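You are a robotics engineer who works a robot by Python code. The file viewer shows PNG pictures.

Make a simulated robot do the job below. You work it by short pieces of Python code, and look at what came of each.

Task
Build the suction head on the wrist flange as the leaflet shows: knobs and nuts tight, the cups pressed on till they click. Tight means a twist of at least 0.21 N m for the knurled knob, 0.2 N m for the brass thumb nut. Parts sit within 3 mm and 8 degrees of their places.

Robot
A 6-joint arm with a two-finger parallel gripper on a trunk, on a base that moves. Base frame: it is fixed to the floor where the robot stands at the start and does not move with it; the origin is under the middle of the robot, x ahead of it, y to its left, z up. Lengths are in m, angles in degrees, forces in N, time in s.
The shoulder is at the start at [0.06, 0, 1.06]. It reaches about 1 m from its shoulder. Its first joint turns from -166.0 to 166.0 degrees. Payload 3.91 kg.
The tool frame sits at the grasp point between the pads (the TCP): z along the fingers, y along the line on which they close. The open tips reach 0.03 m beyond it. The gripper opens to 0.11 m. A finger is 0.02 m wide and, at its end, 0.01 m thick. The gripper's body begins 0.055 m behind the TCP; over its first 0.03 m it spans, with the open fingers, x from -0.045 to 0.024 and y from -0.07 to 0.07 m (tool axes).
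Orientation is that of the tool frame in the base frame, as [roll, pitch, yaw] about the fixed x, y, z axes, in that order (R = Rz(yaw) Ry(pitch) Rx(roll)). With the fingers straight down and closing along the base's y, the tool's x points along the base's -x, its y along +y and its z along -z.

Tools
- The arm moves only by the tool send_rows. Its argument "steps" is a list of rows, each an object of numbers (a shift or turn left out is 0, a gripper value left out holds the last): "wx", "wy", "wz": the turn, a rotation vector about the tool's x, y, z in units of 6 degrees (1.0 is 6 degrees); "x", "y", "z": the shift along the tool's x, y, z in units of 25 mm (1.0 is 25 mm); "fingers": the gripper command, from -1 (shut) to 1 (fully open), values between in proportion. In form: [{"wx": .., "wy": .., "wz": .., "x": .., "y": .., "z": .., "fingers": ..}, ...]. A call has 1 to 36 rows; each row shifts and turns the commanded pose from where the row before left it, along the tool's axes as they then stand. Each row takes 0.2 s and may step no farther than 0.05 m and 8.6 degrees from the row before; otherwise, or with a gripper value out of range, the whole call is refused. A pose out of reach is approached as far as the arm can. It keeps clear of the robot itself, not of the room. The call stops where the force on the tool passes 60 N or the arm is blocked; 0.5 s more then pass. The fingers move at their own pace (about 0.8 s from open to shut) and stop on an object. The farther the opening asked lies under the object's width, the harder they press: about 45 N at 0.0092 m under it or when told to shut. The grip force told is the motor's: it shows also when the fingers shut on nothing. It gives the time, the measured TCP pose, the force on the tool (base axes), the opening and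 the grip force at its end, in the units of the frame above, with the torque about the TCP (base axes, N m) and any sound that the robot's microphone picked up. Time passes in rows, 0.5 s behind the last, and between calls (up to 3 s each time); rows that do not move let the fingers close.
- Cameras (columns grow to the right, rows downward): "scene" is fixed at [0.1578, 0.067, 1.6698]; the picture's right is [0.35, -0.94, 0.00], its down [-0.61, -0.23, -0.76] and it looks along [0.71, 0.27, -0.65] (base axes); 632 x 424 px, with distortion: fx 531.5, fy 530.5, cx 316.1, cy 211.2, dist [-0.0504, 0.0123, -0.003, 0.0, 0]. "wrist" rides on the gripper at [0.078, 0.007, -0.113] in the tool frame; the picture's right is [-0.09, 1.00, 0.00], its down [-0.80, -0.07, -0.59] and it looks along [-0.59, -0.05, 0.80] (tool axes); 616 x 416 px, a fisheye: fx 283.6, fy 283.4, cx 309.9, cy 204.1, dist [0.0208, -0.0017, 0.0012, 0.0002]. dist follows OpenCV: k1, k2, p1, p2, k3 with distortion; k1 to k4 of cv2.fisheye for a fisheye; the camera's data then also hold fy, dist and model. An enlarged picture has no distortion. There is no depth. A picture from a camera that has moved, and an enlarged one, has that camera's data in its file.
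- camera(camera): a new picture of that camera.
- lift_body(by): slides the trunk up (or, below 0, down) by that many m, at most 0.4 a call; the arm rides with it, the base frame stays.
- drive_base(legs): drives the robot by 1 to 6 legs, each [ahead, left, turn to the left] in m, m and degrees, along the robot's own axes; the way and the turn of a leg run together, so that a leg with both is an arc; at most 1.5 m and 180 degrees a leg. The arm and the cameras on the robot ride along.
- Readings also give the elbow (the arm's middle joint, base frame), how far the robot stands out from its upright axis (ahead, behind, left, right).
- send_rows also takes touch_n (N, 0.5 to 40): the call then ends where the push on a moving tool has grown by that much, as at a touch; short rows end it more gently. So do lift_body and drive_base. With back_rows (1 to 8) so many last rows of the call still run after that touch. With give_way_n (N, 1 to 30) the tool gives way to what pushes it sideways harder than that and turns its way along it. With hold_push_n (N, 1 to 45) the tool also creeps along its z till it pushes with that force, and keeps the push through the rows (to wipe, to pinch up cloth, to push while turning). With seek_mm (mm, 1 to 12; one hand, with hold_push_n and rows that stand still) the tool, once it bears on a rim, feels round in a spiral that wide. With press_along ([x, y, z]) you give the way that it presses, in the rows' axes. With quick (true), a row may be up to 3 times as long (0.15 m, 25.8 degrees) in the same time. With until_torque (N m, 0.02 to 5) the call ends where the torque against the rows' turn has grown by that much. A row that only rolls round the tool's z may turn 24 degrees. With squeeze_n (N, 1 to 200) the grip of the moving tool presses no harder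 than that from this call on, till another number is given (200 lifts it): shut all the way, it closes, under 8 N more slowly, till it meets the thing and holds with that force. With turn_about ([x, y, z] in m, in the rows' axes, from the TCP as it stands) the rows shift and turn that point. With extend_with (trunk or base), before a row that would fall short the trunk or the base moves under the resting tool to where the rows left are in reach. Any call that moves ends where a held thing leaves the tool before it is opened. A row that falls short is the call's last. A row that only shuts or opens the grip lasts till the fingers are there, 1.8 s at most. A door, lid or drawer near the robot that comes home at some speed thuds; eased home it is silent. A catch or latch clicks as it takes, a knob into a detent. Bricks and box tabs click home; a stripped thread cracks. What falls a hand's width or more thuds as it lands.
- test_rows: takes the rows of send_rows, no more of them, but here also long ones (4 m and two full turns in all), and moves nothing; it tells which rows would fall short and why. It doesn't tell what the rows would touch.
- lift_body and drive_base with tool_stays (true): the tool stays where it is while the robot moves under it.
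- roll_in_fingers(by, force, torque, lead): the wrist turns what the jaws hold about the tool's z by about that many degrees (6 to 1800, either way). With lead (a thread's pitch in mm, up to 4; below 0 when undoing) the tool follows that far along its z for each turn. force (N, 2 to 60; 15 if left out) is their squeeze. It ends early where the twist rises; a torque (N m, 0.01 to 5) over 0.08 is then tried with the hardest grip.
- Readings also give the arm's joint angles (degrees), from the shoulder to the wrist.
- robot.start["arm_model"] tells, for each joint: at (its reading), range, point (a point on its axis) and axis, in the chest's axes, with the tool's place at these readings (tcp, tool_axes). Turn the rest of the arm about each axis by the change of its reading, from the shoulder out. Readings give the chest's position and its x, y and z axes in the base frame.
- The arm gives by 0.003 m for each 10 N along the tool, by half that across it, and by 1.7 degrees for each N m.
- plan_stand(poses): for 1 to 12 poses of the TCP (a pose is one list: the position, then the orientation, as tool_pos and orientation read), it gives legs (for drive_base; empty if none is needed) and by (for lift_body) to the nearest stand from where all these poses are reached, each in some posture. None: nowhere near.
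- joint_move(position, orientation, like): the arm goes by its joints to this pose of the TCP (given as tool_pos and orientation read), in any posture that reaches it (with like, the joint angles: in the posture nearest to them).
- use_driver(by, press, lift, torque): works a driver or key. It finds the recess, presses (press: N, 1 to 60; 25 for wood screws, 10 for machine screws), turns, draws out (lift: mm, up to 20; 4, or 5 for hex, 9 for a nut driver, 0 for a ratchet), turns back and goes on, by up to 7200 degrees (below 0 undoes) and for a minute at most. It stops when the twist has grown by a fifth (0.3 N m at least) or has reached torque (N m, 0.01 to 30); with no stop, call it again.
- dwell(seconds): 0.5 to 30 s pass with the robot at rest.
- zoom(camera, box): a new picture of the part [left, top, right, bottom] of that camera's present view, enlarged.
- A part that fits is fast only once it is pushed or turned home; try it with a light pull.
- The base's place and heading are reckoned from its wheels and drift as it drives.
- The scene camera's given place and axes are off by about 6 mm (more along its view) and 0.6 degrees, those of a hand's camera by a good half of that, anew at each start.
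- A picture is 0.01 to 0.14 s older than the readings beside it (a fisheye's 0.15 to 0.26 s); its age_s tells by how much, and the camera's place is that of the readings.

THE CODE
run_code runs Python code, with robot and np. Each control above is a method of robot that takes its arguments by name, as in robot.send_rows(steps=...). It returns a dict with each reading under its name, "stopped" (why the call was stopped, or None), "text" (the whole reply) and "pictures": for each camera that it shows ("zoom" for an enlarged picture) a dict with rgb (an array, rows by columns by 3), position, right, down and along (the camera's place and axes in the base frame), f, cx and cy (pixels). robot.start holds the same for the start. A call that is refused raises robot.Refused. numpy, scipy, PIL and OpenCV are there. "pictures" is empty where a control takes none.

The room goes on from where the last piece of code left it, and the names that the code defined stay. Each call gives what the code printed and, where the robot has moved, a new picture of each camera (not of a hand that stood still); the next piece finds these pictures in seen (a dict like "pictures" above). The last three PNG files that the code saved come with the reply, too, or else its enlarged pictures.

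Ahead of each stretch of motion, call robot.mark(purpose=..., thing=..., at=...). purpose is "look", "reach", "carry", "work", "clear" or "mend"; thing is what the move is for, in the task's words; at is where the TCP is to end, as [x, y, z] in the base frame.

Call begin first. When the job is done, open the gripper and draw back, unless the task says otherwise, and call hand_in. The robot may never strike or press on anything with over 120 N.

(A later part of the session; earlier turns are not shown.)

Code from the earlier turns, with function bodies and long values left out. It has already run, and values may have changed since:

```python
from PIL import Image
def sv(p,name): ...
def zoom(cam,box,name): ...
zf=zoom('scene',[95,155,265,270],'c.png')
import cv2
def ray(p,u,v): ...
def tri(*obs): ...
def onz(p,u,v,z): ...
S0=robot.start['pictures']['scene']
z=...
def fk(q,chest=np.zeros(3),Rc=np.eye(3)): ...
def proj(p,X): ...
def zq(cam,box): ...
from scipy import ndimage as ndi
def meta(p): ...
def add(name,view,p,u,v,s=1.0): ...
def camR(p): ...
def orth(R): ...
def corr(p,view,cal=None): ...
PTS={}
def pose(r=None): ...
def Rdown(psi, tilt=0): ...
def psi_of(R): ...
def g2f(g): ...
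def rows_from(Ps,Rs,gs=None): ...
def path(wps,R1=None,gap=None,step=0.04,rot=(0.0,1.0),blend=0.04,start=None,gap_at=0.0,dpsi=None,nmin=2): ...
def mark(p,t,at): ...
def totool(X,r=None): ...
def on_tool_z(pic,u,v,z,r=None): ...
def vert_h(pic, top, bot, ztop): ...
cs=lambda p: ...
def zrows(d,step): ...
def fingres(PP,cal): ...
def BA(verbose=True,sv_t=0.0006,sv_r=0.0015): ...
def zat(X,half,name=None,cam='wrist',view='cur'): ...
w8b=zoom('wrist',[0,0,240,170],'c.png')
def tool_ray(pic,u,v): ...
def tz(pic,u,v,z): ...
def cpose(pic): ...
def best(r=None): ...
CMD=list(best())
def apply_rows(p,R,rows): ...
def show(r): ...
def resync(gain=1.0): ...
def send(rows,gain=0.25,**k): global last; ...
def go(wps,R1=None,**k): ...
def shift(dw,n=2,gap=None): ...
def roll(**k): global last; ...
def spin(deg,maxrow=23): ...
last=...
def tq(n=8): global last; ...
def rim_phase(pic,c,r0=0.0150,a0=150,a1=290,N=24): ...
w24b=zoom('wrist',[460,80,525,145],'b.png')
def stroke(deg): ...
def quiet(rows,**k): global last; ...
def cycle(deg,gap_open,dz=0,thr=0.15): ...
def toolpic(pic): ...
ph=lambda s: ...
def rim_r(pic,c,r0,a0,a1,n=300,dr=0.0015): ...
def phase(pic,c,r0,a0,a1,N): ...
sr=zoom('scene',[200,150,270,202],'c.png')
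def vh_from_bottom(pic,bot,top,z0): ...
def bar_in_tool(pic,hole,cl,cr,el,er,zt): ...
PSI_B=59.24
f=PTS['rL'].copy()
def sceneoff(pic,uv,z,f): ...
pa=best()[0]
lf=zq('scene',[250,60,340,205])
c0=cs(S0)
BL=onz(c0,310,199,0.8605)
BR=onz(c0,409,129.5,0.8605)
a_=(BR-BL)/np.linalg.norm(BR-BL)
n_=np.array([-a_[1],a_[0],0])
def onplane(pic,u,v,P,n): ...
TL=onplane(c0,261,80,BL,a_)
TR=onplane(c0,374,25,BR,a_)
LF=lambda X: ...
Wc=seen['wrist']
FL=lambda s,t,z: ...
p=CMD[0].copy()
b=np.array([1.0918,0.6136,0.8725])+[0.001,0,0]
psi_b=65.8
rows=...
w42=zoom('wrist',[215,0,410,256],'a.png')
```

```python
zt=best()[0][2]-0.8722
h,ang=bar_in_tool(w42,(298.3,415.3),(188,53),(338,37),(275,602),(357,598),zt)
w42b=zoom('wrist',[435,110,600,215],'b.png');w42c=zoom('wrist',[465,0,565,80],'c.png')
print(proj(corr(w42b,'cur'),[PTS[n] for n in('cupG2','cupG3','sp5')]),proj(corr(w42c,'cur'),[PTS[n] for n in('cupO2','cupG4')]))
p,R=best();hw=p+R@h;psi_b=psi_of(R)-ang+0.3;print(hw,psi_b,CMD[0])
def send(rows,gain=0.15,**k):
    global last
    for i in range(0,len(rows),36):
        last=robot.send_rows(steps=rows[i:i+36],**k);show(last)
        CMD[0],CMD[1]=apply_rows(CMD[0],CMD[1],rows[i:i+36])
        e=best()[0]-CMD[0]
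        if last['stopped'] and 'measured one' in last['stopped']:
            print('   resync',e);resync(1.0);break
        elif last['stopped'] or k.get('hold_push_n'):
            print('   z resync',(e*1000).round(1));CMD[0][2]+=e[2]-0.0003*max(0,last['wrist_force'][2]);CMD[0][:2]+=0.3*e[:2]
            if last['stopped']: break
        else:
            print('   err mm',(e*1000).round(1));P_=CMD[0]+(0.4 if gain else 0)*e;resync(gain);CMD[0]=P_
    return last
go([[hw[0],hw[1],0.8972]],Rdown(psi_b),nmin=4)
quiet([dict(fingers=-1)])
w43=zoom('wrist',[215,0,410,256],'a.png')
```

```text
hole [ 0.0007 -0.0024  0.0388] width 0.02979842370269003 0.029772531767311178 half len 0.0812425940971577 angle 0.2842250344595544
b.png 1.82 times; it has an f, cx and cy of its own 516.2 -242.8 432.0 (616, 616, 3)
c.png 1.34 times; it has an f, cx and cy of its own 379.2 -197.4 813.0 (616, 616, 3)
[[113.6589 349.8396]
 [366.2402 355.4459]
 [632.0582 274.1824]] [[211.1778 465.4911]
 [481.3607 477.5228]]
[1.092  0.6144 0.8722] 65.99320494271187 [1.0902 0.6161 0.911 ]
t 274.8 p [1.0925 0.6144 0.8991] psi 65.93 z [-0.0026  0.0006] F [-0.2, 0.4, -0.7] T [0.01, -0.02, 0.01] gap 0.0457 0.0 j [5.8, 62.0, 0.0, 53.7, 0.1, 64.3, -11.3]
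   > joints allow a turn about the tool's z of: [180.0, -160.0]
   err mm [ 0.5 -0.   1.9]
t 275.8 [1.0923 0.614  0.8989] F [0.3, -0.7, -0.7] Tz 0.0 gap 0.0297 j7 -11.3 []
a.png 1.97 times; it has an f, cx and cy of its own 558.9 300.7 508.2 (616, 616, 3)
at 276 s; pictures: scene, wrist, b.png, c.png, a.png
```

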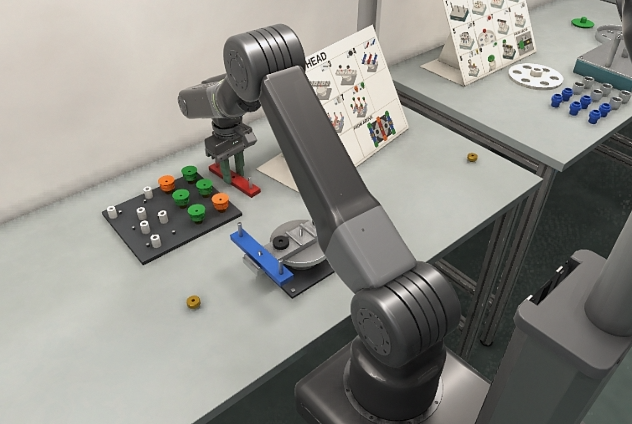

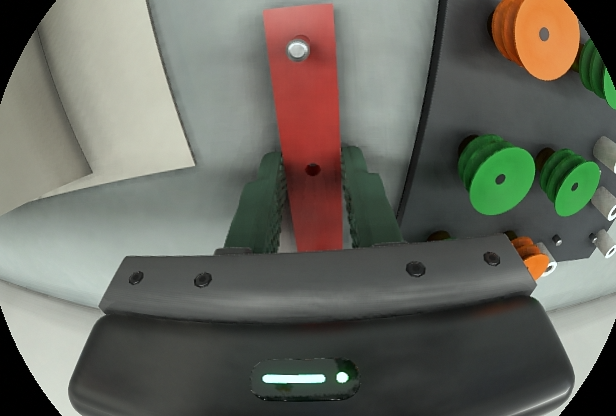

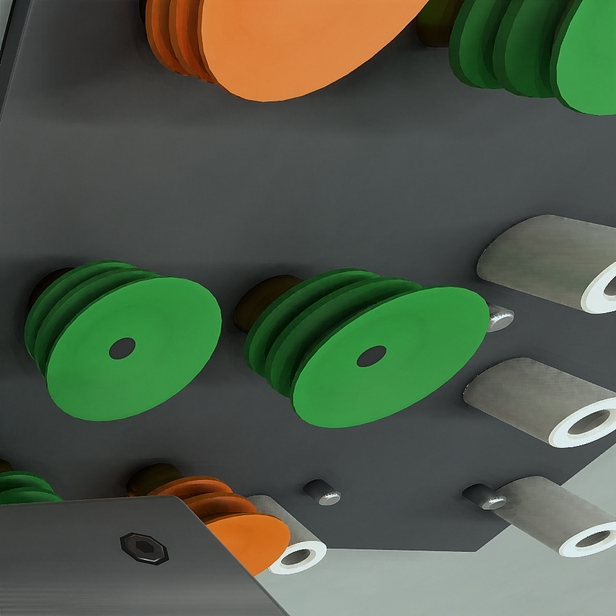

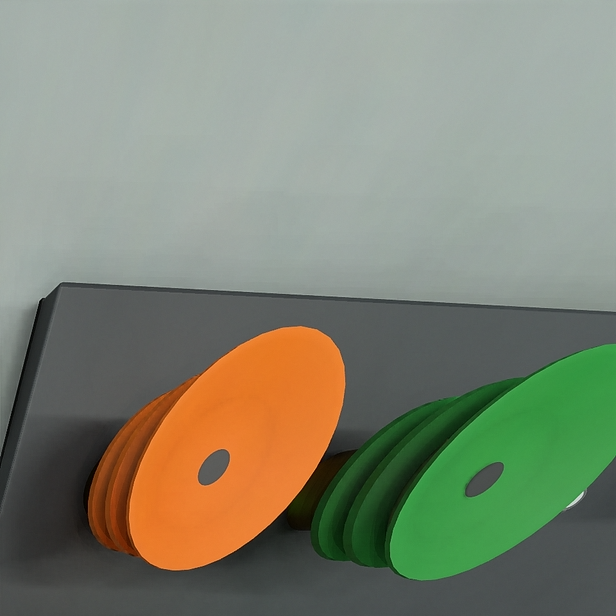

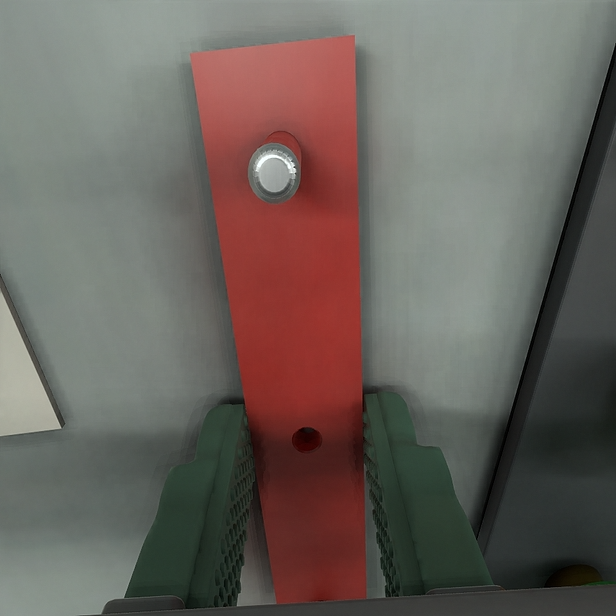

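```python
for n,a in [('cupG2',(121.8,348)),('cupG3',(371.5,355.5)),('sp3',(590,423)),('sp4',(588,539.5)),('sp6',(297,556.5))]: add(n,'W42',w42b,*a,s=1)
for n,a in [('cupO2',(214,467)),('cupG4',(484.5,479.5))]: add(n,'W42',w42c,*a,s=1)
zoff=0.025
h,ang=bar_in_tool(w43,(306.7,440),(191,53),(355,36),(274,602),(367,598),zoff)
p=CMD[0].copy();f=PTS['rM'].copy();R1=Rdown(PSI_B)
tgt=np.array([f[0],f[1],0.9540+0.006+0.037])-R1@np.array([h[0],0,0])
mark('carry','red bar',tgt)
send(path([[p[0],p[1],0.95],FL(-0.13,0.15,1.0),[tgt[0],tgt[1],1.04],tgt],R1,start=(CMD[0],CMD[1]),blend=0.05,rot=(0.2,0.88),step=0.035)+[dict(),dict()]);print(tgt)
w44=zoom('wrist',[130,0,490,256],'a.png')
s44=zat(f+[0,0,0.01],30,'b.png',cam='scene')
zh_=best()[0][2]-zoff
print(proj(corr(w44,'cur'),[PTS[n] for n in('kL','kR','scr2','scr3')]),proj(cs(s44),[f,[f[0],f[1],zh_]]))
```

```text
hole [ 0.0004 -0.0001  0.025 ] width 0.029392185078756072 0.030483135621409946 half len 0.0807122587192272 angle 0.40947580912160847
t 279.7 p [0.8889 0.361  0.9956] psi 59.50 z [-0.0036  0.0014] F [0.2, -0.4, -1.9] T [-0.01, -0.01, 0.02] gap 0.0297 45.5 j [2.4, 20.0, 0.0, 112.4, 0.3, 47.6, -1.6]
   > mean force: [-0.09, -0.08, -2.13]
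   > joints allow a turn about the tool's z of: [170.0, -170.0]
   err mm [ 0.3  1.2 -1.4]
[0.8886 0.3598 0.997 ]
a.png 1.19 times; it has an f, cx and cy of its own 338.2 307.6 446.5 (616, 616, 3)
[[410.4568 374.5268]
 [207.4538 389.1551]
 [420.7881 216.7774]
 [181.9093 239.7992]] [[314.6285 239.1162]
 [313.6093 194.1642]]
at 280 s; pictures: scene, wrist, a.png, b.png
```

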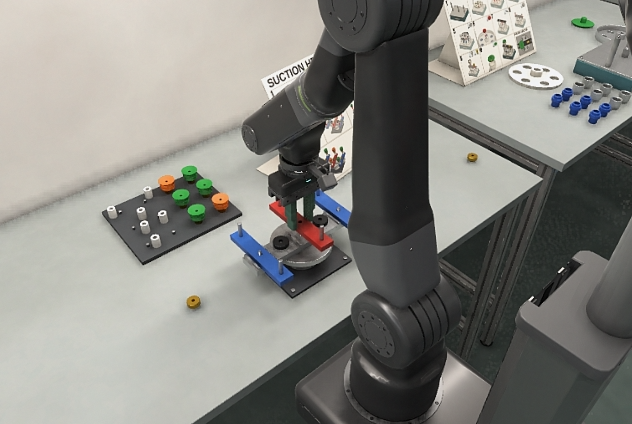

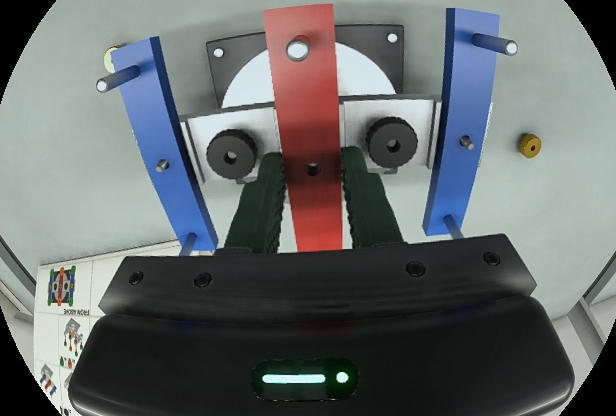

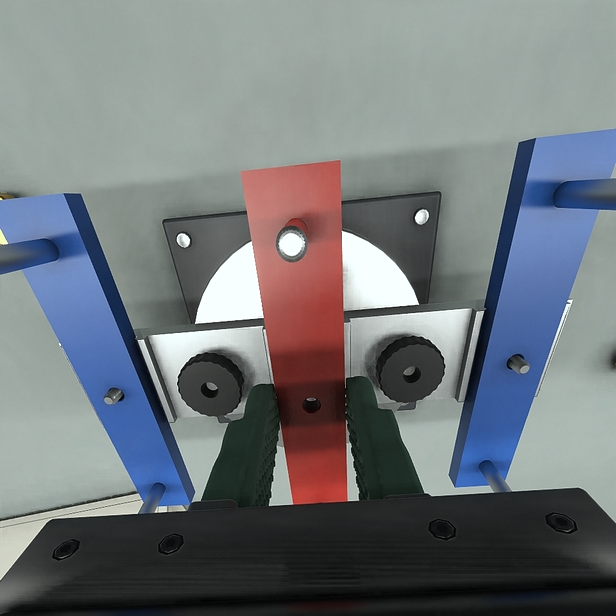

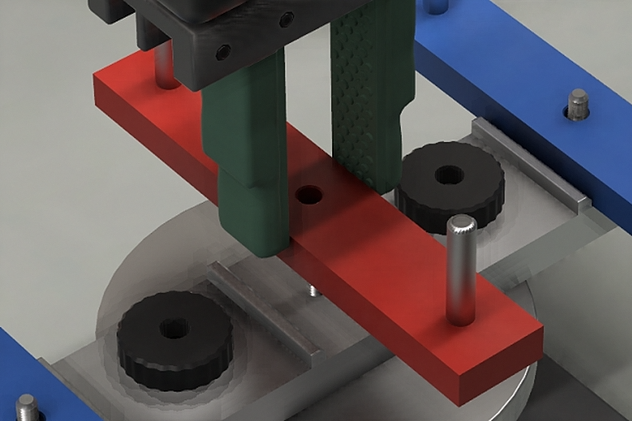

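```python
add('rL','W44',w44,524.5,369,1);add('rR','W44',w44,109,400,1);add('kL','W44',w44,411,374,1);add('kR','W44',w44,210,389.5,1);add('scr2','W44',w44,421.5,216.5,1);add('scr3','W44',w44,184,240,1)
add('kL','S',s44,174,328,1);add('kR','S',s44,450,175,1)
pa=best()[0];mark('carry','red bar',[f[0],f[1],0.9708])
send(shift([0.0003,-0.0009,-0.002],2)+zrows(0.006,0.0015)+zrows(0.009,0.003)+zrows(0.012,0.002),touch_n=7);print(best()[0]-pa)
s45=zat(f+[0,0,-0.0],62,'b.png',cam='scene')
```

```text
t 281.8 p [0.8897 0.3581 0.9904] psi 59.43 z [-0.0054  0.0025] F [-3.4, 1.4, -0.3] T [0.01, 0.05, -0.03] gap 0.0297 44.9 j [2.9, 20.6, 0.0, 112.9, 0.5, 46.6, -2.2]
   > joints allow a turn about the tool's z of: [170.0, -170.0]
   > stopped in row 8: the force on the tool changed by as much as was asked; the commanded pose now lies on the row's line, as far along as the tool got
   z resync [ 0.7 -1.3 22.9]
[ 0.0008 -0.0029 -0.0053]
at 282 s; pictures: scene, wrist, b.png
```

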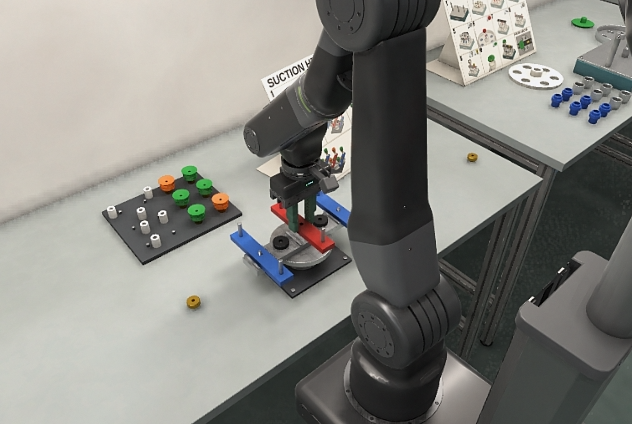

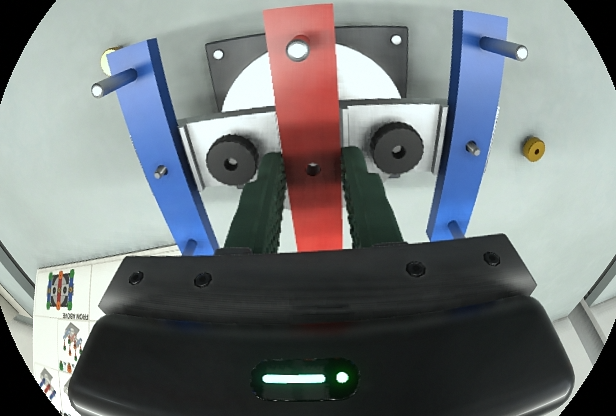

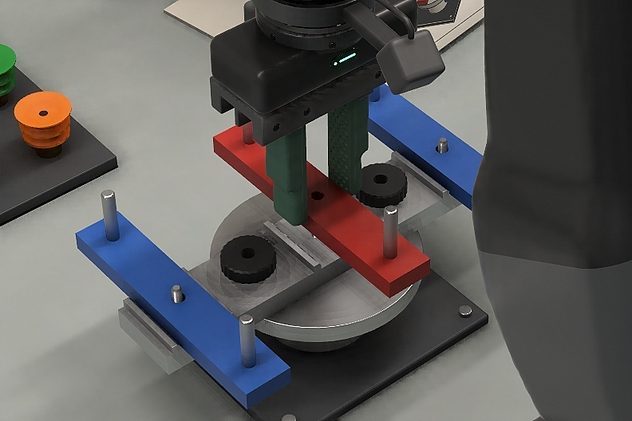

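```python
s45=zat(f+[0,0,0.01],30,'b.png',cam='scene')
w45=zoom('wrist',[270,125,355,210],'a.png')
zh_=best()[0][2]-zoff
print(proj(cs(s45),[f,[f[0],f[1],zh_]]),CMD[0])
```

```text
a.png 7.02 times; it has an f, cx and cy of its own 1989.6 288.7 574.0 (616, 616, 3)
[[314.6285 239.1162]
 [313.9277 208.2053]] [0.8892 0.359  0.9904]
at 282 s; pictures: b.png, a.png
```

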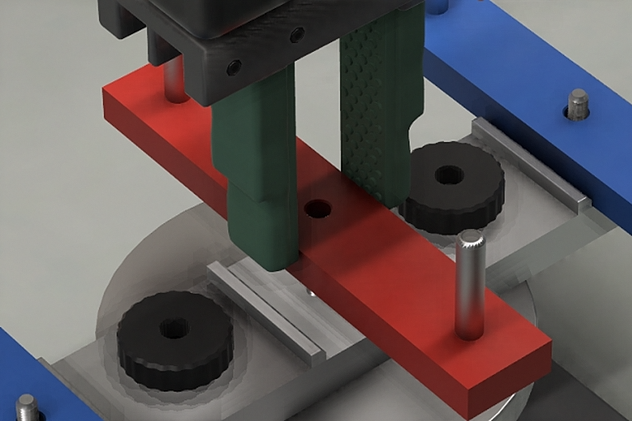

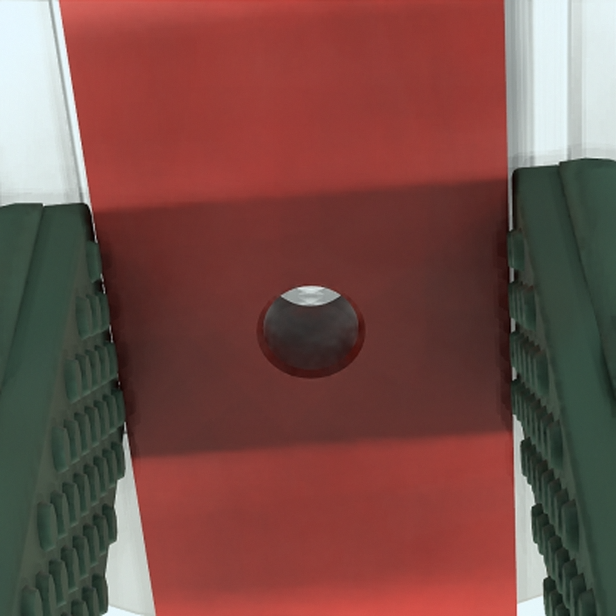

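```python
pa=best()[0]
send(shift([-0.0007,0.0006,0],1)+zrows(0.003,0.001)+zrows(0.009,0.003)+zrows(0.012,0.002),touch_n=8);print(best()[0]-pa)
s45=zat(f+[0,0,-0.0],62,'b.png',cam='scene')
```

```text
t 284.9 p [0.8886 0.3595 0.9727] psi 59.41 z [-0.0013  0.001 ] F [-1.5, -0.9, -2.2] T [-0.05, 0.03, 0.02] gap 0.0297 44.9 j [2.4, 23.0, 0.0, 114.1, 0.1, 42.9, -1.4]
   > joints allow a turn about the tool's z of: [170.0, -170.0]
   > stopped in row 13: the force on the tool changed by as much as was asked; the commanded pose now lies on the row's line, as far along as the tool got
   z resync [ 0.1 -0.1  6.3]
[-0.0011  0.0014 -0.0177]
at 285 s; pictures: scene, wrist, b.png
```

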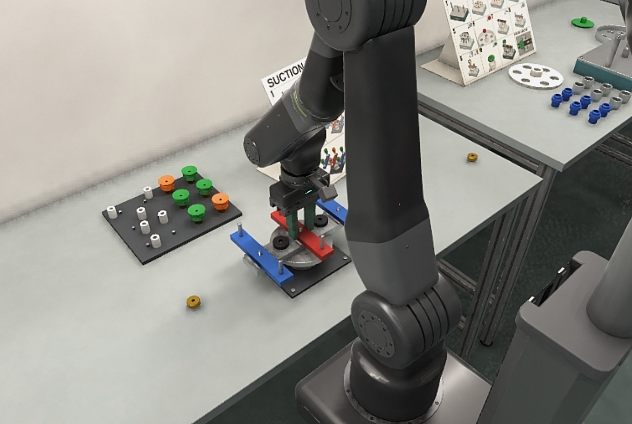

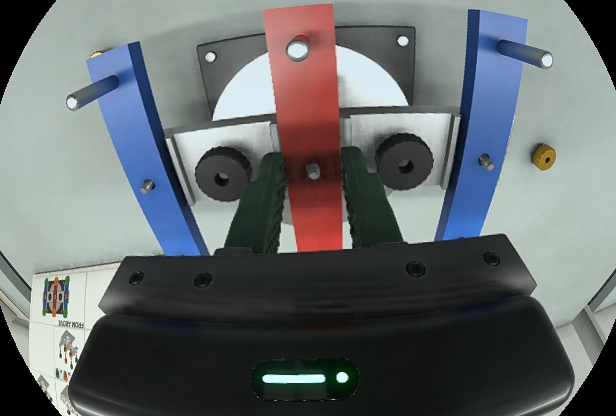

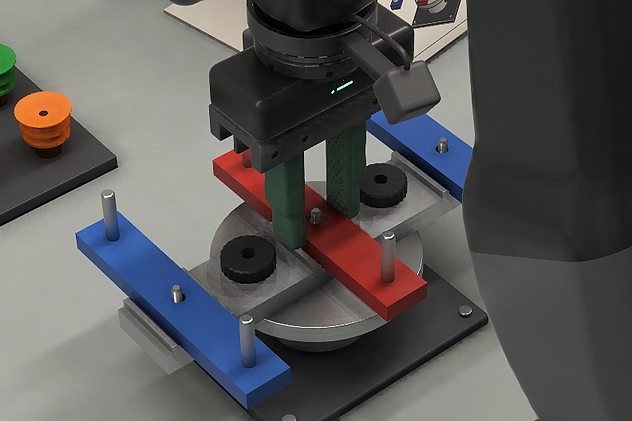

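```python
from scipy.signal import fftconvolve
def rectify(pic,X0,half,res=0.0001):
    n=int(half/res);g=np.arange(-n,n+1)*res;xx,yy=np.meshgrid(g,g)
    uv=proj(pic,np.stack([X0[0]+xx.ravel(),X0[1]+yy.ravel(),np.full(xx.size,X0[2])],1)).astype(np.float32).reshape(*xx.shape,2)
    return cv2.remap(pic['rgb'],uv[...,0],uv[...,1],cv2.INTER_LINEAR,borderMode=cv2.BORDER_REPLICATE),n
def edgefield(img,eps=1.0):
    I=ndi.gaussian_filter(img.astype(float),(1.2,1.2,0));gy,gx=np.gradient(I,axis=(0,1))
    a=(gx*gx-gy*gy).sum(2);b=(2*gx*gy).sum(2);m=(gx*gx+gy*gy).sum(2)+eps**2
    return (a+1j*b)/m*np.minimum(1,np.sqrt(m)/8)**0.5
def ringk(r,res):
    n=int(r/res)+6;g=np.arange(-n,n+1);x,y=np.meshgrid(g,g);rr=np.hypot(x,y)
    w=np.exp(-0.5*((rr-r/res)/1.2)**2);return w/w.sum()*np.exp(-2j*np.arctan2(y,x))
def findc(pic,X0,radii,search=0.004,res=0.0001,eps=1.0):
    img,n=rectify(pic,X0,max(radii)+search+0.001,res);E=edgefield(img,eps)
    S=sum(fftconvolve(E,ringk(r,res),mode='same').real for r in radii)/len(radii)
    k=int(search/res);sub=S[n-k:n+k+1,n-k:n+k+1];j,i=np.unravel_index(sub.argmax(),sub.shape)
    return np.array([X0[0]+(i-k)*res,X0[1]+(j-k)*res,X0[2]]),float(sub.max())
def radprof(pic,X,rmax,res=0.0001):
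    img,n=rectify(pic,X,rmax+0.001,res);E=edgefield(img);g=np.arange(-n,n+1);x,y=np.meshgrid(g,g)
    s=(E*np.exp(-2j*np.arctan2(y,x))).real;rr=np.round(np.hypot(x,y)).astype(int)
    pr=np.bincount(rr.ravel(),s.ravel())/np.bincount(rr.ravel());pr=pr[:int(rmax/res)]
    return [(round(i*res*1000,1),round(pr[i],2)) for i in range(10,len(pr)-1) if pr[i]>0.15 and pr[i]>=pr[max(0,i-3):i+4].max()]
def overlay(pic,X,radii,name=None,img=None):
    img=pic['rgb'].copy() if img is None else img;a=np.linspace(0,2*np.pi,37)[:-1]
    for r in radii:
        for u,v in proj(pic,np.stack([X[0]+r*np.cos(a),X[1]+r*np.sin(a),0*a+X[2]],1)): cv2.circle(img,(int(round(u)),int(round(v))),1,(255,0,255),-1)
    if name: Image.fromarray(img).save(name)
    return img
BA(verbose=['nut1','nut2','cupO1','cupO2','cupG2','cupG3','cupG4','sp1','sp2','sp3','sp4','sp5','sp6','rL','rM','rR'])
print('nut',radprof(corr(w24b,'W24'),onz(corr(w24b,'W24'),295.5,344.5,0.8752),0.016))
print('sp',radprof(corr(w8b,'W8'),onz(corr(w8b,'W8'),429,431,0.8945),0.013))
print('cup',radprof(corr(w42b,'W42'),onz(corr(w42b,'W42'),121.8,348,0.902),0.025))
print('bar',radprof(cs(s44),onz(cs(s44),309,194.5,0.9706),0.006))
s46=zat(f+[0,0,-0.005],22,'b.png',cam='scene')
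print(findc(cs(s46),np.array([f[0],f[1],0.946]),[0.0037]),findc(cs(s44),np.array([*PTS['rR'][:2],0.946]),[0.0037]))
```

```text
S [ 0.0014 -0.0019  0.0153 -0.0038  0.0034  0.0008] 
W [-0.001  -0.0013  0.01   -0.0018 -0.0018 -0.0022] sd [0.0002 0.0006 0.0008 0.0013 0.001  0.0011] 
B [-0.0047 -0.0003 -0.0199] rms 0.46741283667187544 priors [-0.7 -0.4 -0.1 -0.4 -0.6 -0.1  0. ]
W44 [ 0.4 -0.3  0.3 -0.2 -0.4 -0.7]
W5 [ 0.3 -0.   0.1  0.3 -0.1 -0.5]
W7 [-0.  -0.5 -0.1 -0.7 -0.   0. ]
W8 [-1.1  0.2 -0.1  0.   0.8  0.3]
nut1 [0.7087 0.5139 0.8749] sd [0.4 0.5 1.1]
sp1 [0.8217 0.6642 0.8937] sd [0.6 0.7 1.1]
sp2 [0.8514 0.71   0.894 ] sd [0.7 1.  1.2]
sp3 [0.8883 0.7424 0.894 ] sd [0.5 0.6 1. ]
sp4 [0.8704 0.8094 0.8935] sd [0.6 0.8 1.1]
sp5 [0.8946 0.6904 0.8938] sd [0.9 0.9 1.3]
sp6 [0.9585 0.7698 0.8941] sd [0.6 0.9 1.1]
cupO1 [0.99   0.7361 0.9024] sd [2.3 2.2 2. ]
cupO2 [0.9712 0.5849 0.9023] sd [0.4 0.4 1. ]
cupG4 [0.9182 0.6166 0.9024] sd [0.4 0.5 1. ]
cupG2 [1.0069 0.6448 0.9023] sd [0.5 0.6 1.1]
cupG3 [0.9539 0.6763 0.9025] sd [0.5 0.6 1. ]
nut2 [0.9926 0.2094 0.875 ] sd [0.4 0.4 1. ]
rM [0.8884 0.3596 0.9537] sd [0.3 0.2 0.9]
rL [0.8028 0.4105 0.9541] sd [0.3 0.3 0.9]
rR [0.9741 0.3086 0.9532] sd [0.4 0.3 1. ]
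nut [(2.0, np.float64(0.24)), (3.4, np.float64(0.91)), (11.9, np.float64(0.55)), (13.5, np.float64(0.2))]
sp [(4.4, np.float64(0.96)), (5.4, np.float64(0.63)), (8.9, np.float64(0.99))]
cup [(3.0, np.float64(0.99)), (16.2, np.float64(0.22)), (17.0, np.float64(0.3)), (18.7, np.float64(0.25)), (21.5, np.float64(0.23)), (22.9, np.float64(0.33))]
bar [(4.0, np.float64(0.77))]
(array([0.8887, 0.3597, 0.946 ]), 0.4723488115479963) (array([0.9736, 0.3088, 0.946 ]), 0.6072576400566596)
at 285 s; pictures: b.png
```

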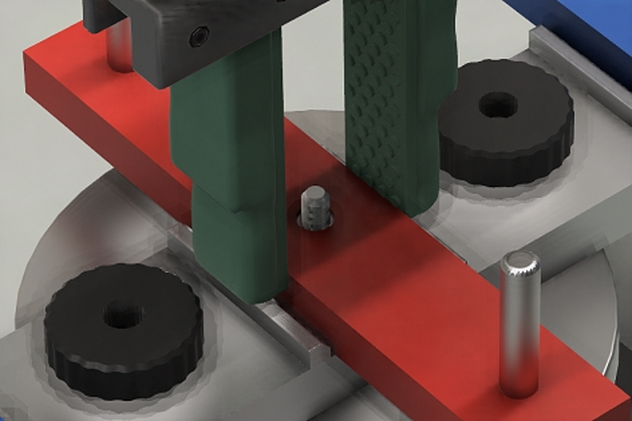

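```python
def locate_tool(Xw,ztop,radii,half=55,name='a.png',search=0.006):
    # finds a round part in the hand camera; returns its place in the tool frame
    p,R=best();pic=zat([Xw[0],Xw[1],ztop],half);tp=toolpic(pic)
    X0=R.T@(np.array([Xw[0],Xw[1],ztop])-p)
    e,sc=findc(tp,X0,radii,search=search);overlay(tp,e,radii,name)
    print('  in tool',(e*1000).round(1),'score %.2f'%sc);return e,sc,pic
def descend_grip(Xw,ztop,radii,zgrip,gaps,gain=0.8,half=55,minsc=0.4,squeeze=200):
    e,sc,pic=locate_tool(Xw,ztop,radii,half,name='a.png')
    assert sc>minsc,'not found'
    p,R=best();hw=p+R@e
    t=CMD[0].copy();t[:2]+=gain*(hw[:2]-CMD[0][:2]);t[2]=zgrip
    go([t],Rdown(psi_of(CMD[1])),nmin=4)
    quiet([dict(fingers=-1)],squeeze_n=squeeze)
    assert gaps[0]<last['finger_gap']<gaps[1]
    return locate_tool(hw,ztop,radii,half,name='b.png',search=0.004)
p=CMD[0].copy()
mark('clear','red bar',p+[0,0,0.05])
quiet([dict(fingers=g2f(0.036)),dict()])
k=PTS['nut1'];ZN=0.8750;NUT=[0.0034,0.0119]
mark('reach','brass thumb nut',[k[0],k[1],0.8955])
send(path([[p[0],p[1],1.045],[k[0],k[1],1.035],[k[0],k[1],0.912]],Rdown(90),start=(CMD[0],CMD[1]),gap=0.044,gap_at=0.25,blend=0.05,rot=(0.15,0.9),step=0.038)+[dict()])
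e,sc,pic=descend_grip(k,ZN,NUT,0.8955,(0.023,0.028))
```

```text
t 285.8 [0.889  0.3597 0.9724] F [0.3, -0.3, 0.5] Tz -0.01 gap 0.0358 j7 -1.4 []
t 289.0 p [0.7077 0.5142 0.9097] psi 90.20 z [-0.0001  0.0028] F [-0.7, 1.2, 0.0] T [0.01, -0.03, -0.03] gap 0.0438 0.0 j [-31.8, 37.2, 0.0, 105.7, 0.0, 36.9, 2.1]
   > joints allow a turn about the tool's z of: [170.0, -170.0]
   err mm [-0.9  0.3 -2.3]
  in tool [-0.8 -0.4 34.7] score 0.61
t 290.4 p [0.7081 0.5139 0.896 ] psi 90.20 z [-0.0001  0.0028] F [0.2, 0.1, -0.5] T [-0.02, 0.02, -0.01] gap 0.0438 0.2 j [-31.7, 39.1, 0.0, 105.9, 0.0, 34.8, 2.0]
   > joints allow a turn about the tool's z of: [170.0, -170.0]
   err mm [-0.1 -1.   0.5]
t 291.4 [0.7087 0.5133 0.896 ] F [-0.2, 0.0, -0.3] Tz 0.0 gap 0.0244 j7 2.0 []
  in tool [-0.8 -0.2 21. ] score 0.68
at 291 s; pictures: scene, wrist, a.png, b.png
```

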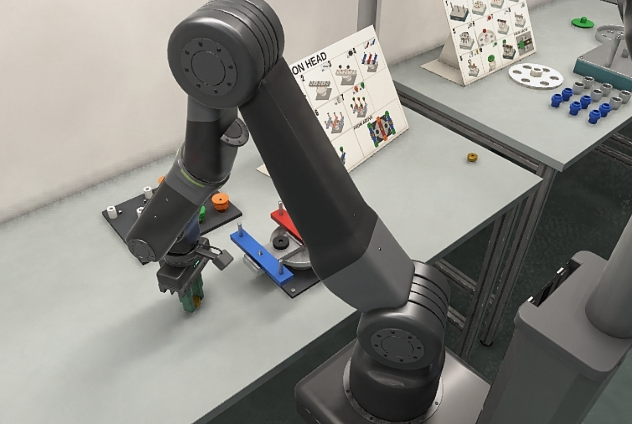

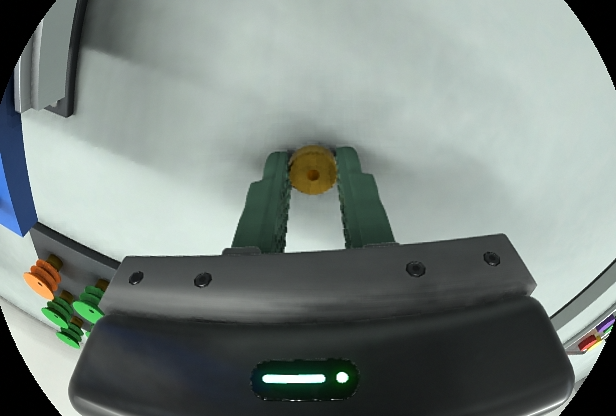

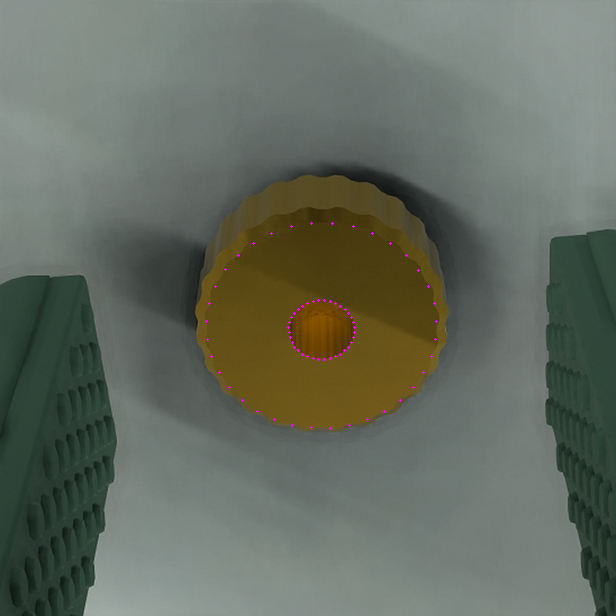

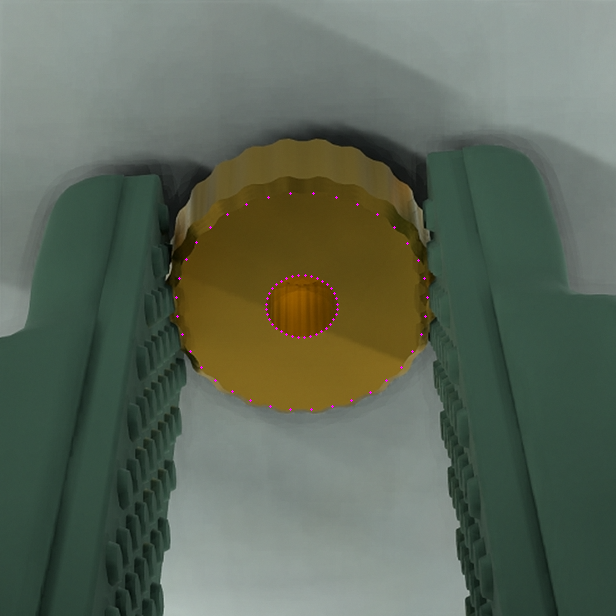

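```python
KNOB=[0.0042,0.0149]
REF={'kL':(np.array([0.8469,0.3854,0.9488]),KNOB),'kR':(np.array([0.9323,0.3341,0.9483]),KNOB)}
def visible_wrist(X,pic):
    u,v=proj(corr(pic,'cur'),X)[0]
    if not(30<u<586 and 20<v<232-0.06*(u-310)): return False
    g=last['finger_gap']/2;p,R=best();t=R.T@(X-p);o=toolpic(pic)['position']
    for z in np.linspace(-0.05,0.03,17):
        if z<t[2]:
            q=o+(t-o)*(z-o[2])/(t[2]-o[2])
            if abs(q[0])<0.014 and abs(q[1])<g+0.02: return False
    return True
def measure(target,e,radii,scene=True,zs=None,shalf=20):
    p,R=best();part=p+R@e;rows=[];rhs=[]
    def addray(o,d,X,sign,sig):
        M=np.eye(3)-np.outer(d,d)/(d@d);rows.append(sign*M/sig);rhs.append(M@(o-X)/sig)
    if scene:
        pic=zat(part,shalf,cam='scene');c=cs(pic);X,sc=findc(c,part,radii,search=0.004)
        overlay(c,[target[0],target[1],part[2]],[0.0004],'b.png',overlay(c,X,radii))
        print('  scene: target-part',((target-X)[:2]*1000).round(1),'score %.2f'%sc)
        if sc>0.28: addray(c['position'],X-c['position'],part,1,0.0003)
    full=robot.camera(camera='wrist')['pictures']['wrist'];tiles=[]
    for n,(X,rad) in REF.items():
        if not visible_wrist(X,full) or np.linalg.norm((X-p)[:2])>0.125: continue
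        pic=zat(X,38);tp=toolpic(pic);c=dict(tp);c['position']=p+R@tp['position']
        for a in('right','down','along'): c[a]=R@tp[a]
        Y,sc=findc(c,X,rad,search=0.004);tiles.append(cv2.resize(overlay(c,Y,rad),(308,308),interpolation=cv2.INTER_AREA))
        print('  wrist',n,'target-part',((target-X+Y-part)[:2]*1000).round(1),'score %.2f'%sc)
        if sc>0.33: addray(c['position'],Y-c['position'],X,-1,0.0005)
    if tiles: Image.fromarray(np.hstack(tiles[:3])).save('a.png')
    rows.append(np.eye(3)/0.0012);rhs.append(np.zeros(3))
    dlt=np.linalg.lstsq(np.vstack(rows),np.concatenate(rhs),rcond=None)[0]
    off=target-(part+dlt);print('  readings: target-part',((target-part)[:2]*1000).round(1),'| FUSED',(off*1000).round(1),'dz',round(dlt[2]*1000,1),'| cmd-meas',((CMD[0]-p)*1000).round(1));return off
p=CMD[0].copy();f=PTS['rL'].copy();R1=Rdown(200)
tgt=np.array([f[0],f[1],0.954+0.005+0.0355])-R1@np.array([e[0],0,0])
mark('carry','brass thumb nut',tgt)
send(path([[p[0],p[1],1.03],[tgt[0],tgt[1],1.03],tgt],R1,start=(CMD[0],CMD[1]),blend=0.04,rot=(0.08,0.92),step=0.03)+[dict(),dict()]);print(tgt)
off=measure(f,e,NUT)
```

```text
t 295.5 p [0.8052 0.4091 0.9936] psi -159.87 z [-0.0008  0.0033] F [0.3, -0.2, -0.6] T [-0.01, 0.04, -0.02] gap 0.0244 45.2 j [-14.4, 19.4, 0.0, 113.8, 0.2, 46.7, -125.3]
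   > mean force: [-0.47, -0.31, -1.16]
   > joints allow a turn about the tool's z of: [290.0, -40.0]
   err mm [ 1.7 -1.6 -0.9]
[0.8036 0.4107 0.9945]
  scene: target-part [-2.3  1.8] score 0.85
  wrist kL target-part [-2.  2.] score 0.56
  readings: target-part [-1.6  1.3] | FUSED [ -2.    1.9 -18.7] dz 0.2 | cmd-meas [-1.   1.   0.5]
at 296 s; pictures: scene, wrist, b.png, a.png
```

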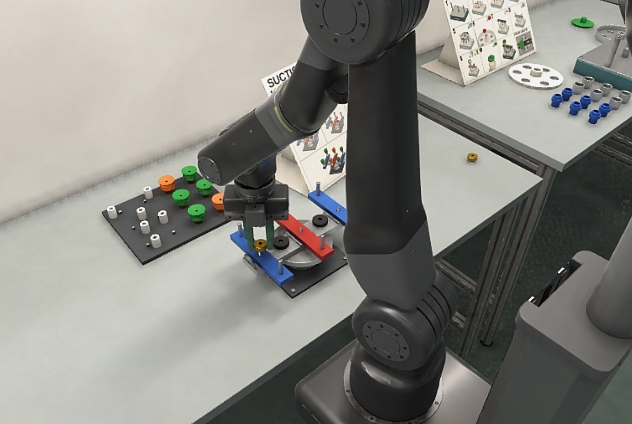

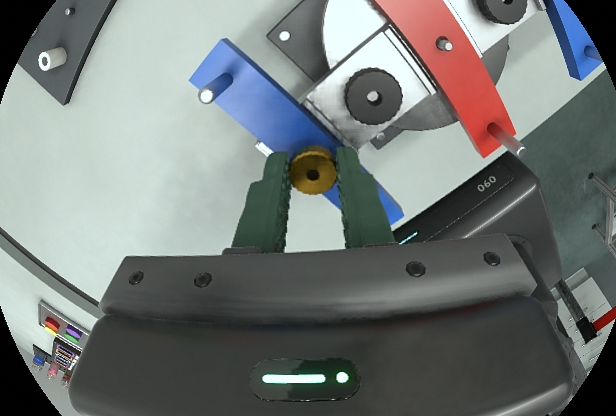

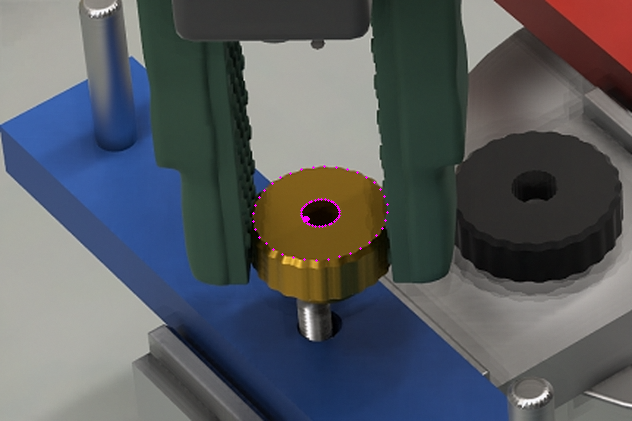

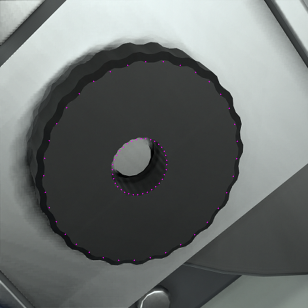

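```python
SH=np.array([0.658,0.113,0])
def softcorr(off,gt=0.45,gr=0.9):
    r_=CMD[0]-SH;r_[2]=0;r_/=np.linalg.norm(r_);t_=np.array([-r_[1],r_[0],0])
    ot=off@t_;big=np.sign(ot)*max(0,abs(ot)-0.003)
    print('  tang %.1f rad %.1f'%(ot*1000,off@r_*1000));return (gt*(ot-big)+big)*t_+gr*(off@r_)*r_
send(shift(softcorr(off)+[0,0,-0.003],2),gain=0)
off=measure(f,e,NUT)
```

```text
tang 2.7 rad 0.8
t 296.2 p [0.8037 0.4105 0.9912] psi -159.87 z [-0.0007  0.0017] F [0.2, 0.8, -1.1] T [0.04, 0.0, 0.0] gap 0.0244 45.2 j [-14.7, 19.8, 0.0, 113.9, 0.2, 46.3, -125.1]
   > joints allow a turn about the tool's z of: [290.0, -40.0]
   err mm [ 0.2 -0.8  0. ]
  scene: target-part [-1.1  0.8] score 0.85
  wrist kL target-part [-0.6  1.3] score 0.57
  readings: target-part [-0.1 -0. ] | FUSED [ -0.6   1.  -16.5] dz 0.4 | cmd-meas [-0.2  0.8 -0. ]
at 296 s; pictures: scene, wrist, b.png, a.png
```

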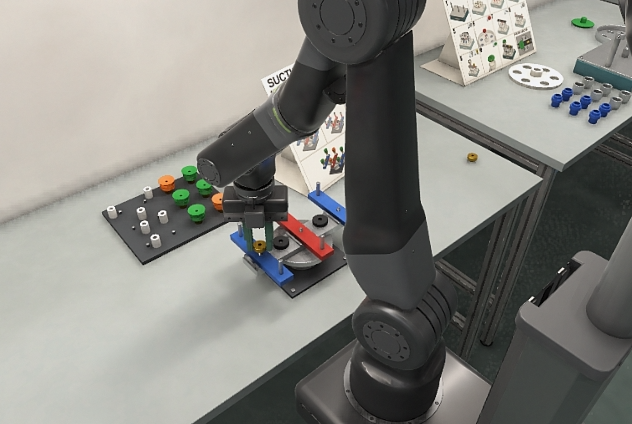

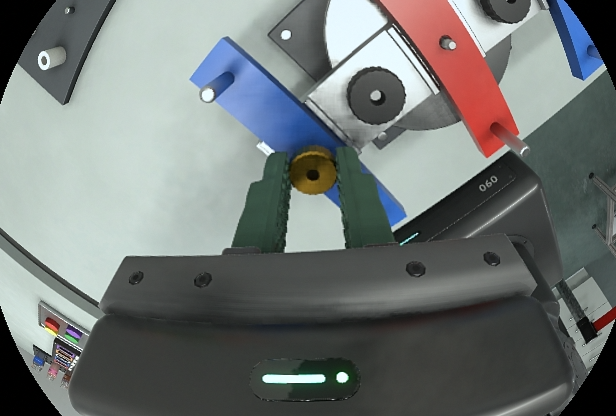

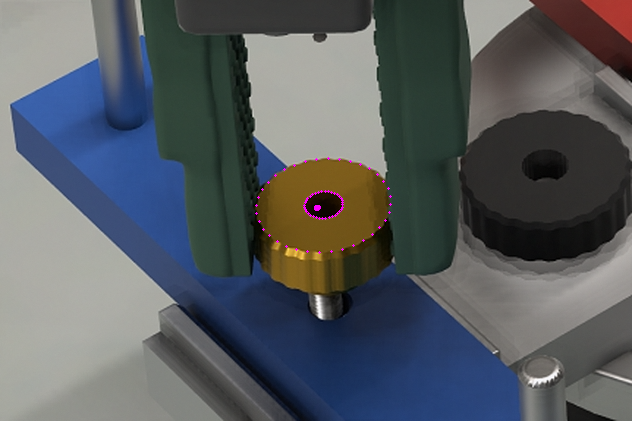

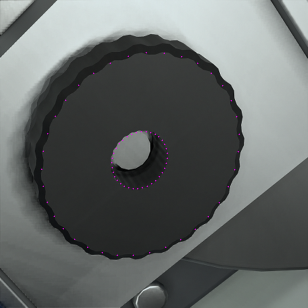

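```python
pa=best()[0]
send(shift(softcorr(off,0.75,0.8)+[0,0,-0.0005],1)+zrows(0.009,0.001),touch_n=4);print(best()[0]-pa)
off=measure(f,e,NUT)
```

```text
tang 1.0 rad 0.6
t 298.4 p [0.8032 0.4123 0.9853] psi -159.89 z [-0.0001  0.0015] F [0.6, -2.0, 0.2] T [-0.04, 0.01, -0.02] gap 0.0244 44.9 j [-14.9, 20.6, 0.0, 114.1, 0.1, 45.3, -124.8]
   > joints allow a turn about the tool's z of: [290.0, -40.0]
   > stopped in row 9: the force on the tool changed by as much as was asked; the commanded pose now lies on the row's line, as far along as the tool got
   z resync [0.2 0.2 3.6]
[-0.0005  0.0017 -0.0059]
  scene: target-part [-0.6 -0.5] score 0.85
  wrist kL target-part [-0.2  0. ] score 0.58
  readings: target-part [ 0.4 -1.8] | FUSED [ -0.2  -0.3 -10.5] dz 0.4 | cmd-meas [-0.1 -0.1 -0.1]
at 298 s; pictures: scene, wrist, b.png, a.png
```

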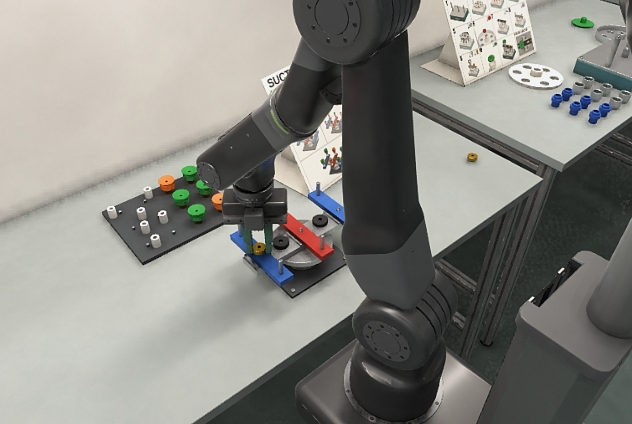

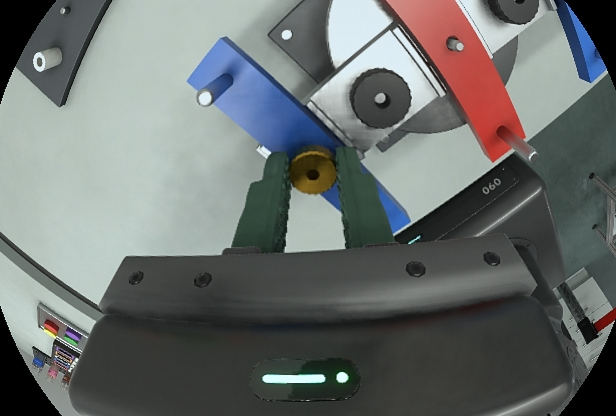

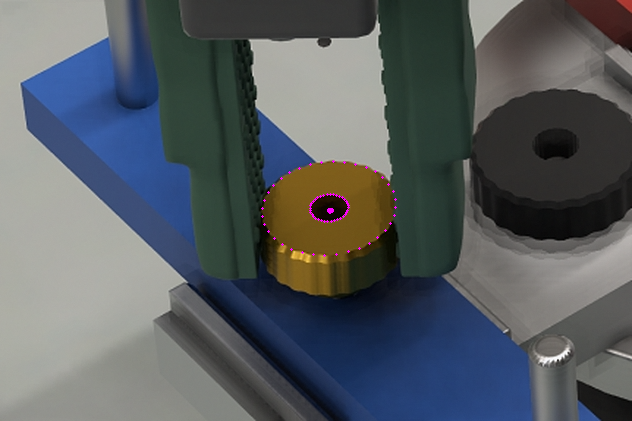

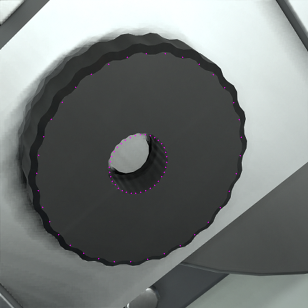

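```python
def run_down(f,e,n=5):
    mark('work','brass thumb nut',[f[0],f[1],0.9815])
    pa=best()[0];room=163-last['joint angles'][6]
    quiet([dict(),dict()]+stroke(room),hold_push_n=4,until_torque=0.2,squeeze_n=32)
    CMD[0][2]=best()[0][2]-0.001
    print('first stroke dz',(best()[0]-pa)*1000)
    if last['stopped']: return
    for i in range(n):
        if cycle(324,0.033,dz=(0 if i==0 else 0.0008),thr=0.2): break
run_down(f,e,n=4)
def nut_height(f,zguess,name='b.png'):
    pic=zat([f[0],f[1],zguess],20,cam='scene');c=cs(pic);X,sc=findc(c,np.array([f[0],f[1],zguess]),NUT,search=0.005);overlay(c,X,NUT,name)
    o=c['position'];d=X-o;t=((f-o)[:2]@d[:2])/(d[:2]@d[:2]);Y=o+t*d;print('nut top',Y,'above stud top %.1f'%((Y[2]-f[2])*1000),'score %.2f'%sc);return Y,pic
Y,sa=nut_height(f,0.9605)
```

```text
t 302.3 [0.8027 0.4116 0.9841] F [-0.3, -1.8, 3.3] Tz 0.04 gap 0.0242 j7 163.4 []
first stroke dz [-0.5445 -0.6078 -1.1508]
t 307.8 [0.8025 0.4112 0.9828] F [-0.8, -1.4, -0.7] Tz 0.01 gap 0.0245 j7 -160.7 []
t 311.3 [0.8025 0.4117 0.982 ] F [-3.2, -3.2, -0.1] Tz 0.01 gap 0.0244 j7 163.7 []
t 317.6 [0.8028 0.4129 0.9829] F [3.4, -0.7, 1.5] Tz -0.01 gap 0.0249 j7 -161.1 []
t 321.3 [0.8024 0.4123 0.9828] F [-0.4, -1.1, -0.5] Tz 0.01 gap 0.0248 j7 163.6 []
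t 326.8 [0.8023 0.4114 0.982 ] F [-0.4, -1.5, -1.1] Tz 0.01 gap 0.0252 j7 -161.0 []
t 330.3 [0.8027 0.4115 0.9814] F [-3.7, -3.5, 1.0] Tz 0.02 gap 0.0252 j7 163.4 []
t 336.9 [0.8024 0.4115 0.9807] F [0.0, -2.4, 1.1] Tz -0.01 gap 0.0252 j7 -160.5 []
t 339.4 [0.8035 0.4113 0.9806] F [-0.3, -1.6, 1.0] Tz -0.15 gap 0.0246 j7 46.1 ['stopped in row 11: the torque grew by the amount asked; the commanded pose is now the measured one']
nut top [0.8028 0.4105 0.961 ] above stud top 6.9 score 0.87
at 339 s; pictures: scene, wrist, b.png
```

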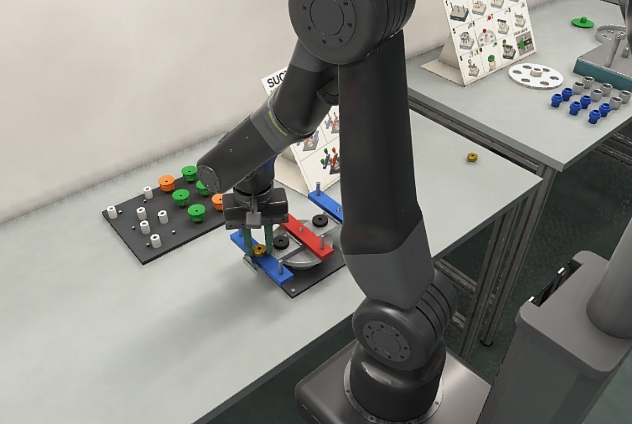

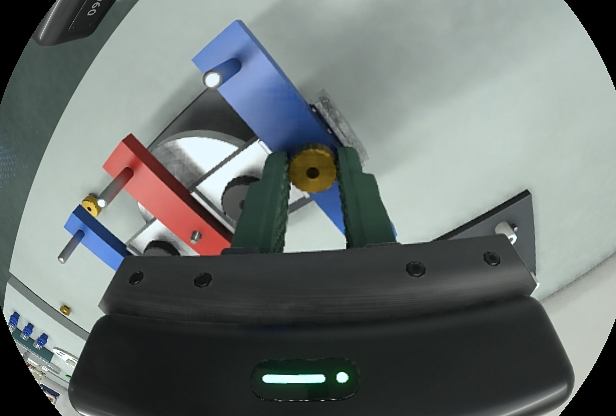

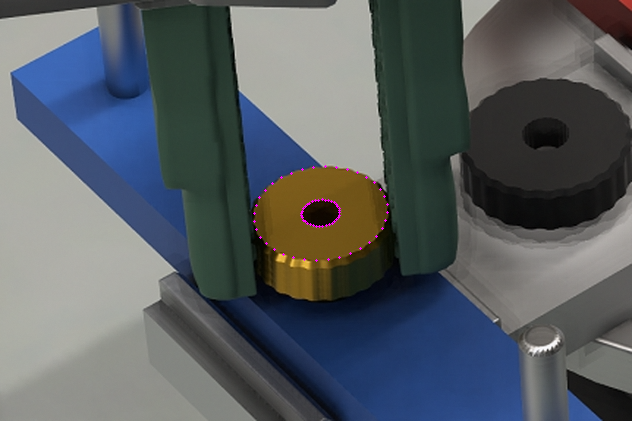

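```python
def nph(pic,Y): return phase(cs(pic),np.array([Y[0],Y[1],Y[2]-0.0095]),0.0128,165,245,24)
print([(N,phase(cs(sa),np.array([Y[0],Y[1],Y[2]-0.0095]),0.0128,165,245,N)) for N in (18,20,22,24,26)])
quiet([dict(wz=2/6) for _ in range(6)]);tq(3)
Y,sb_=nut_height(f,0.961,None);print(nph(sa,Y),nph(sb_,Y))
quiet([dict(fingers=-1)]+[dict(wz=1.5/6) for _ in range(4)],squeeze_n=200);tq(3)
Y,sc_=nut_height(f,0.961);print(nph(sb_,Y),nph(sc_,Y))
```

```text
[(18, (-8.03, 0.053)), (20, (-4.51, 0.099)), (22, (-1.8, 0.137)), (24, (0.43, 0.144)), (26, (2.31, 0.115))]
t 340.9 [0.8034 0.4109 0.9804] F [-0.5, 1.5, 2.1] Tz 0.26 gap 0.0249 j7 57.2 []
Tz [0.2, 0.15, 0.1] mean 0.150 j7 57.47 F [-1.1167  1.72    1.0533] grip 25.7 0.0249
nut top [0.8028 0.4106 0.961 ] above stud top 6.8 score 0.83
(0.66, 0.144) (0.07, 0.145)
t 343.7 [0.8036 0.4107 0.9804] F [-1.3, 2.1, 2.3] Tz 0.39 gap 0.0248 j7 62.8 []
Tz [0.25, 0.26, 0.15] mean 0.220 j7 63.10 F [-0.98    2.0067  1.47  ] grip 44.2 0.0247
nut top [0.8028 0.4106 0.961 ] above stud top 6.8 score 0.80
(0.07, 0.145) (-2.94, 0.143)
at 345 s; pictures: scene, wrist, b.png
```

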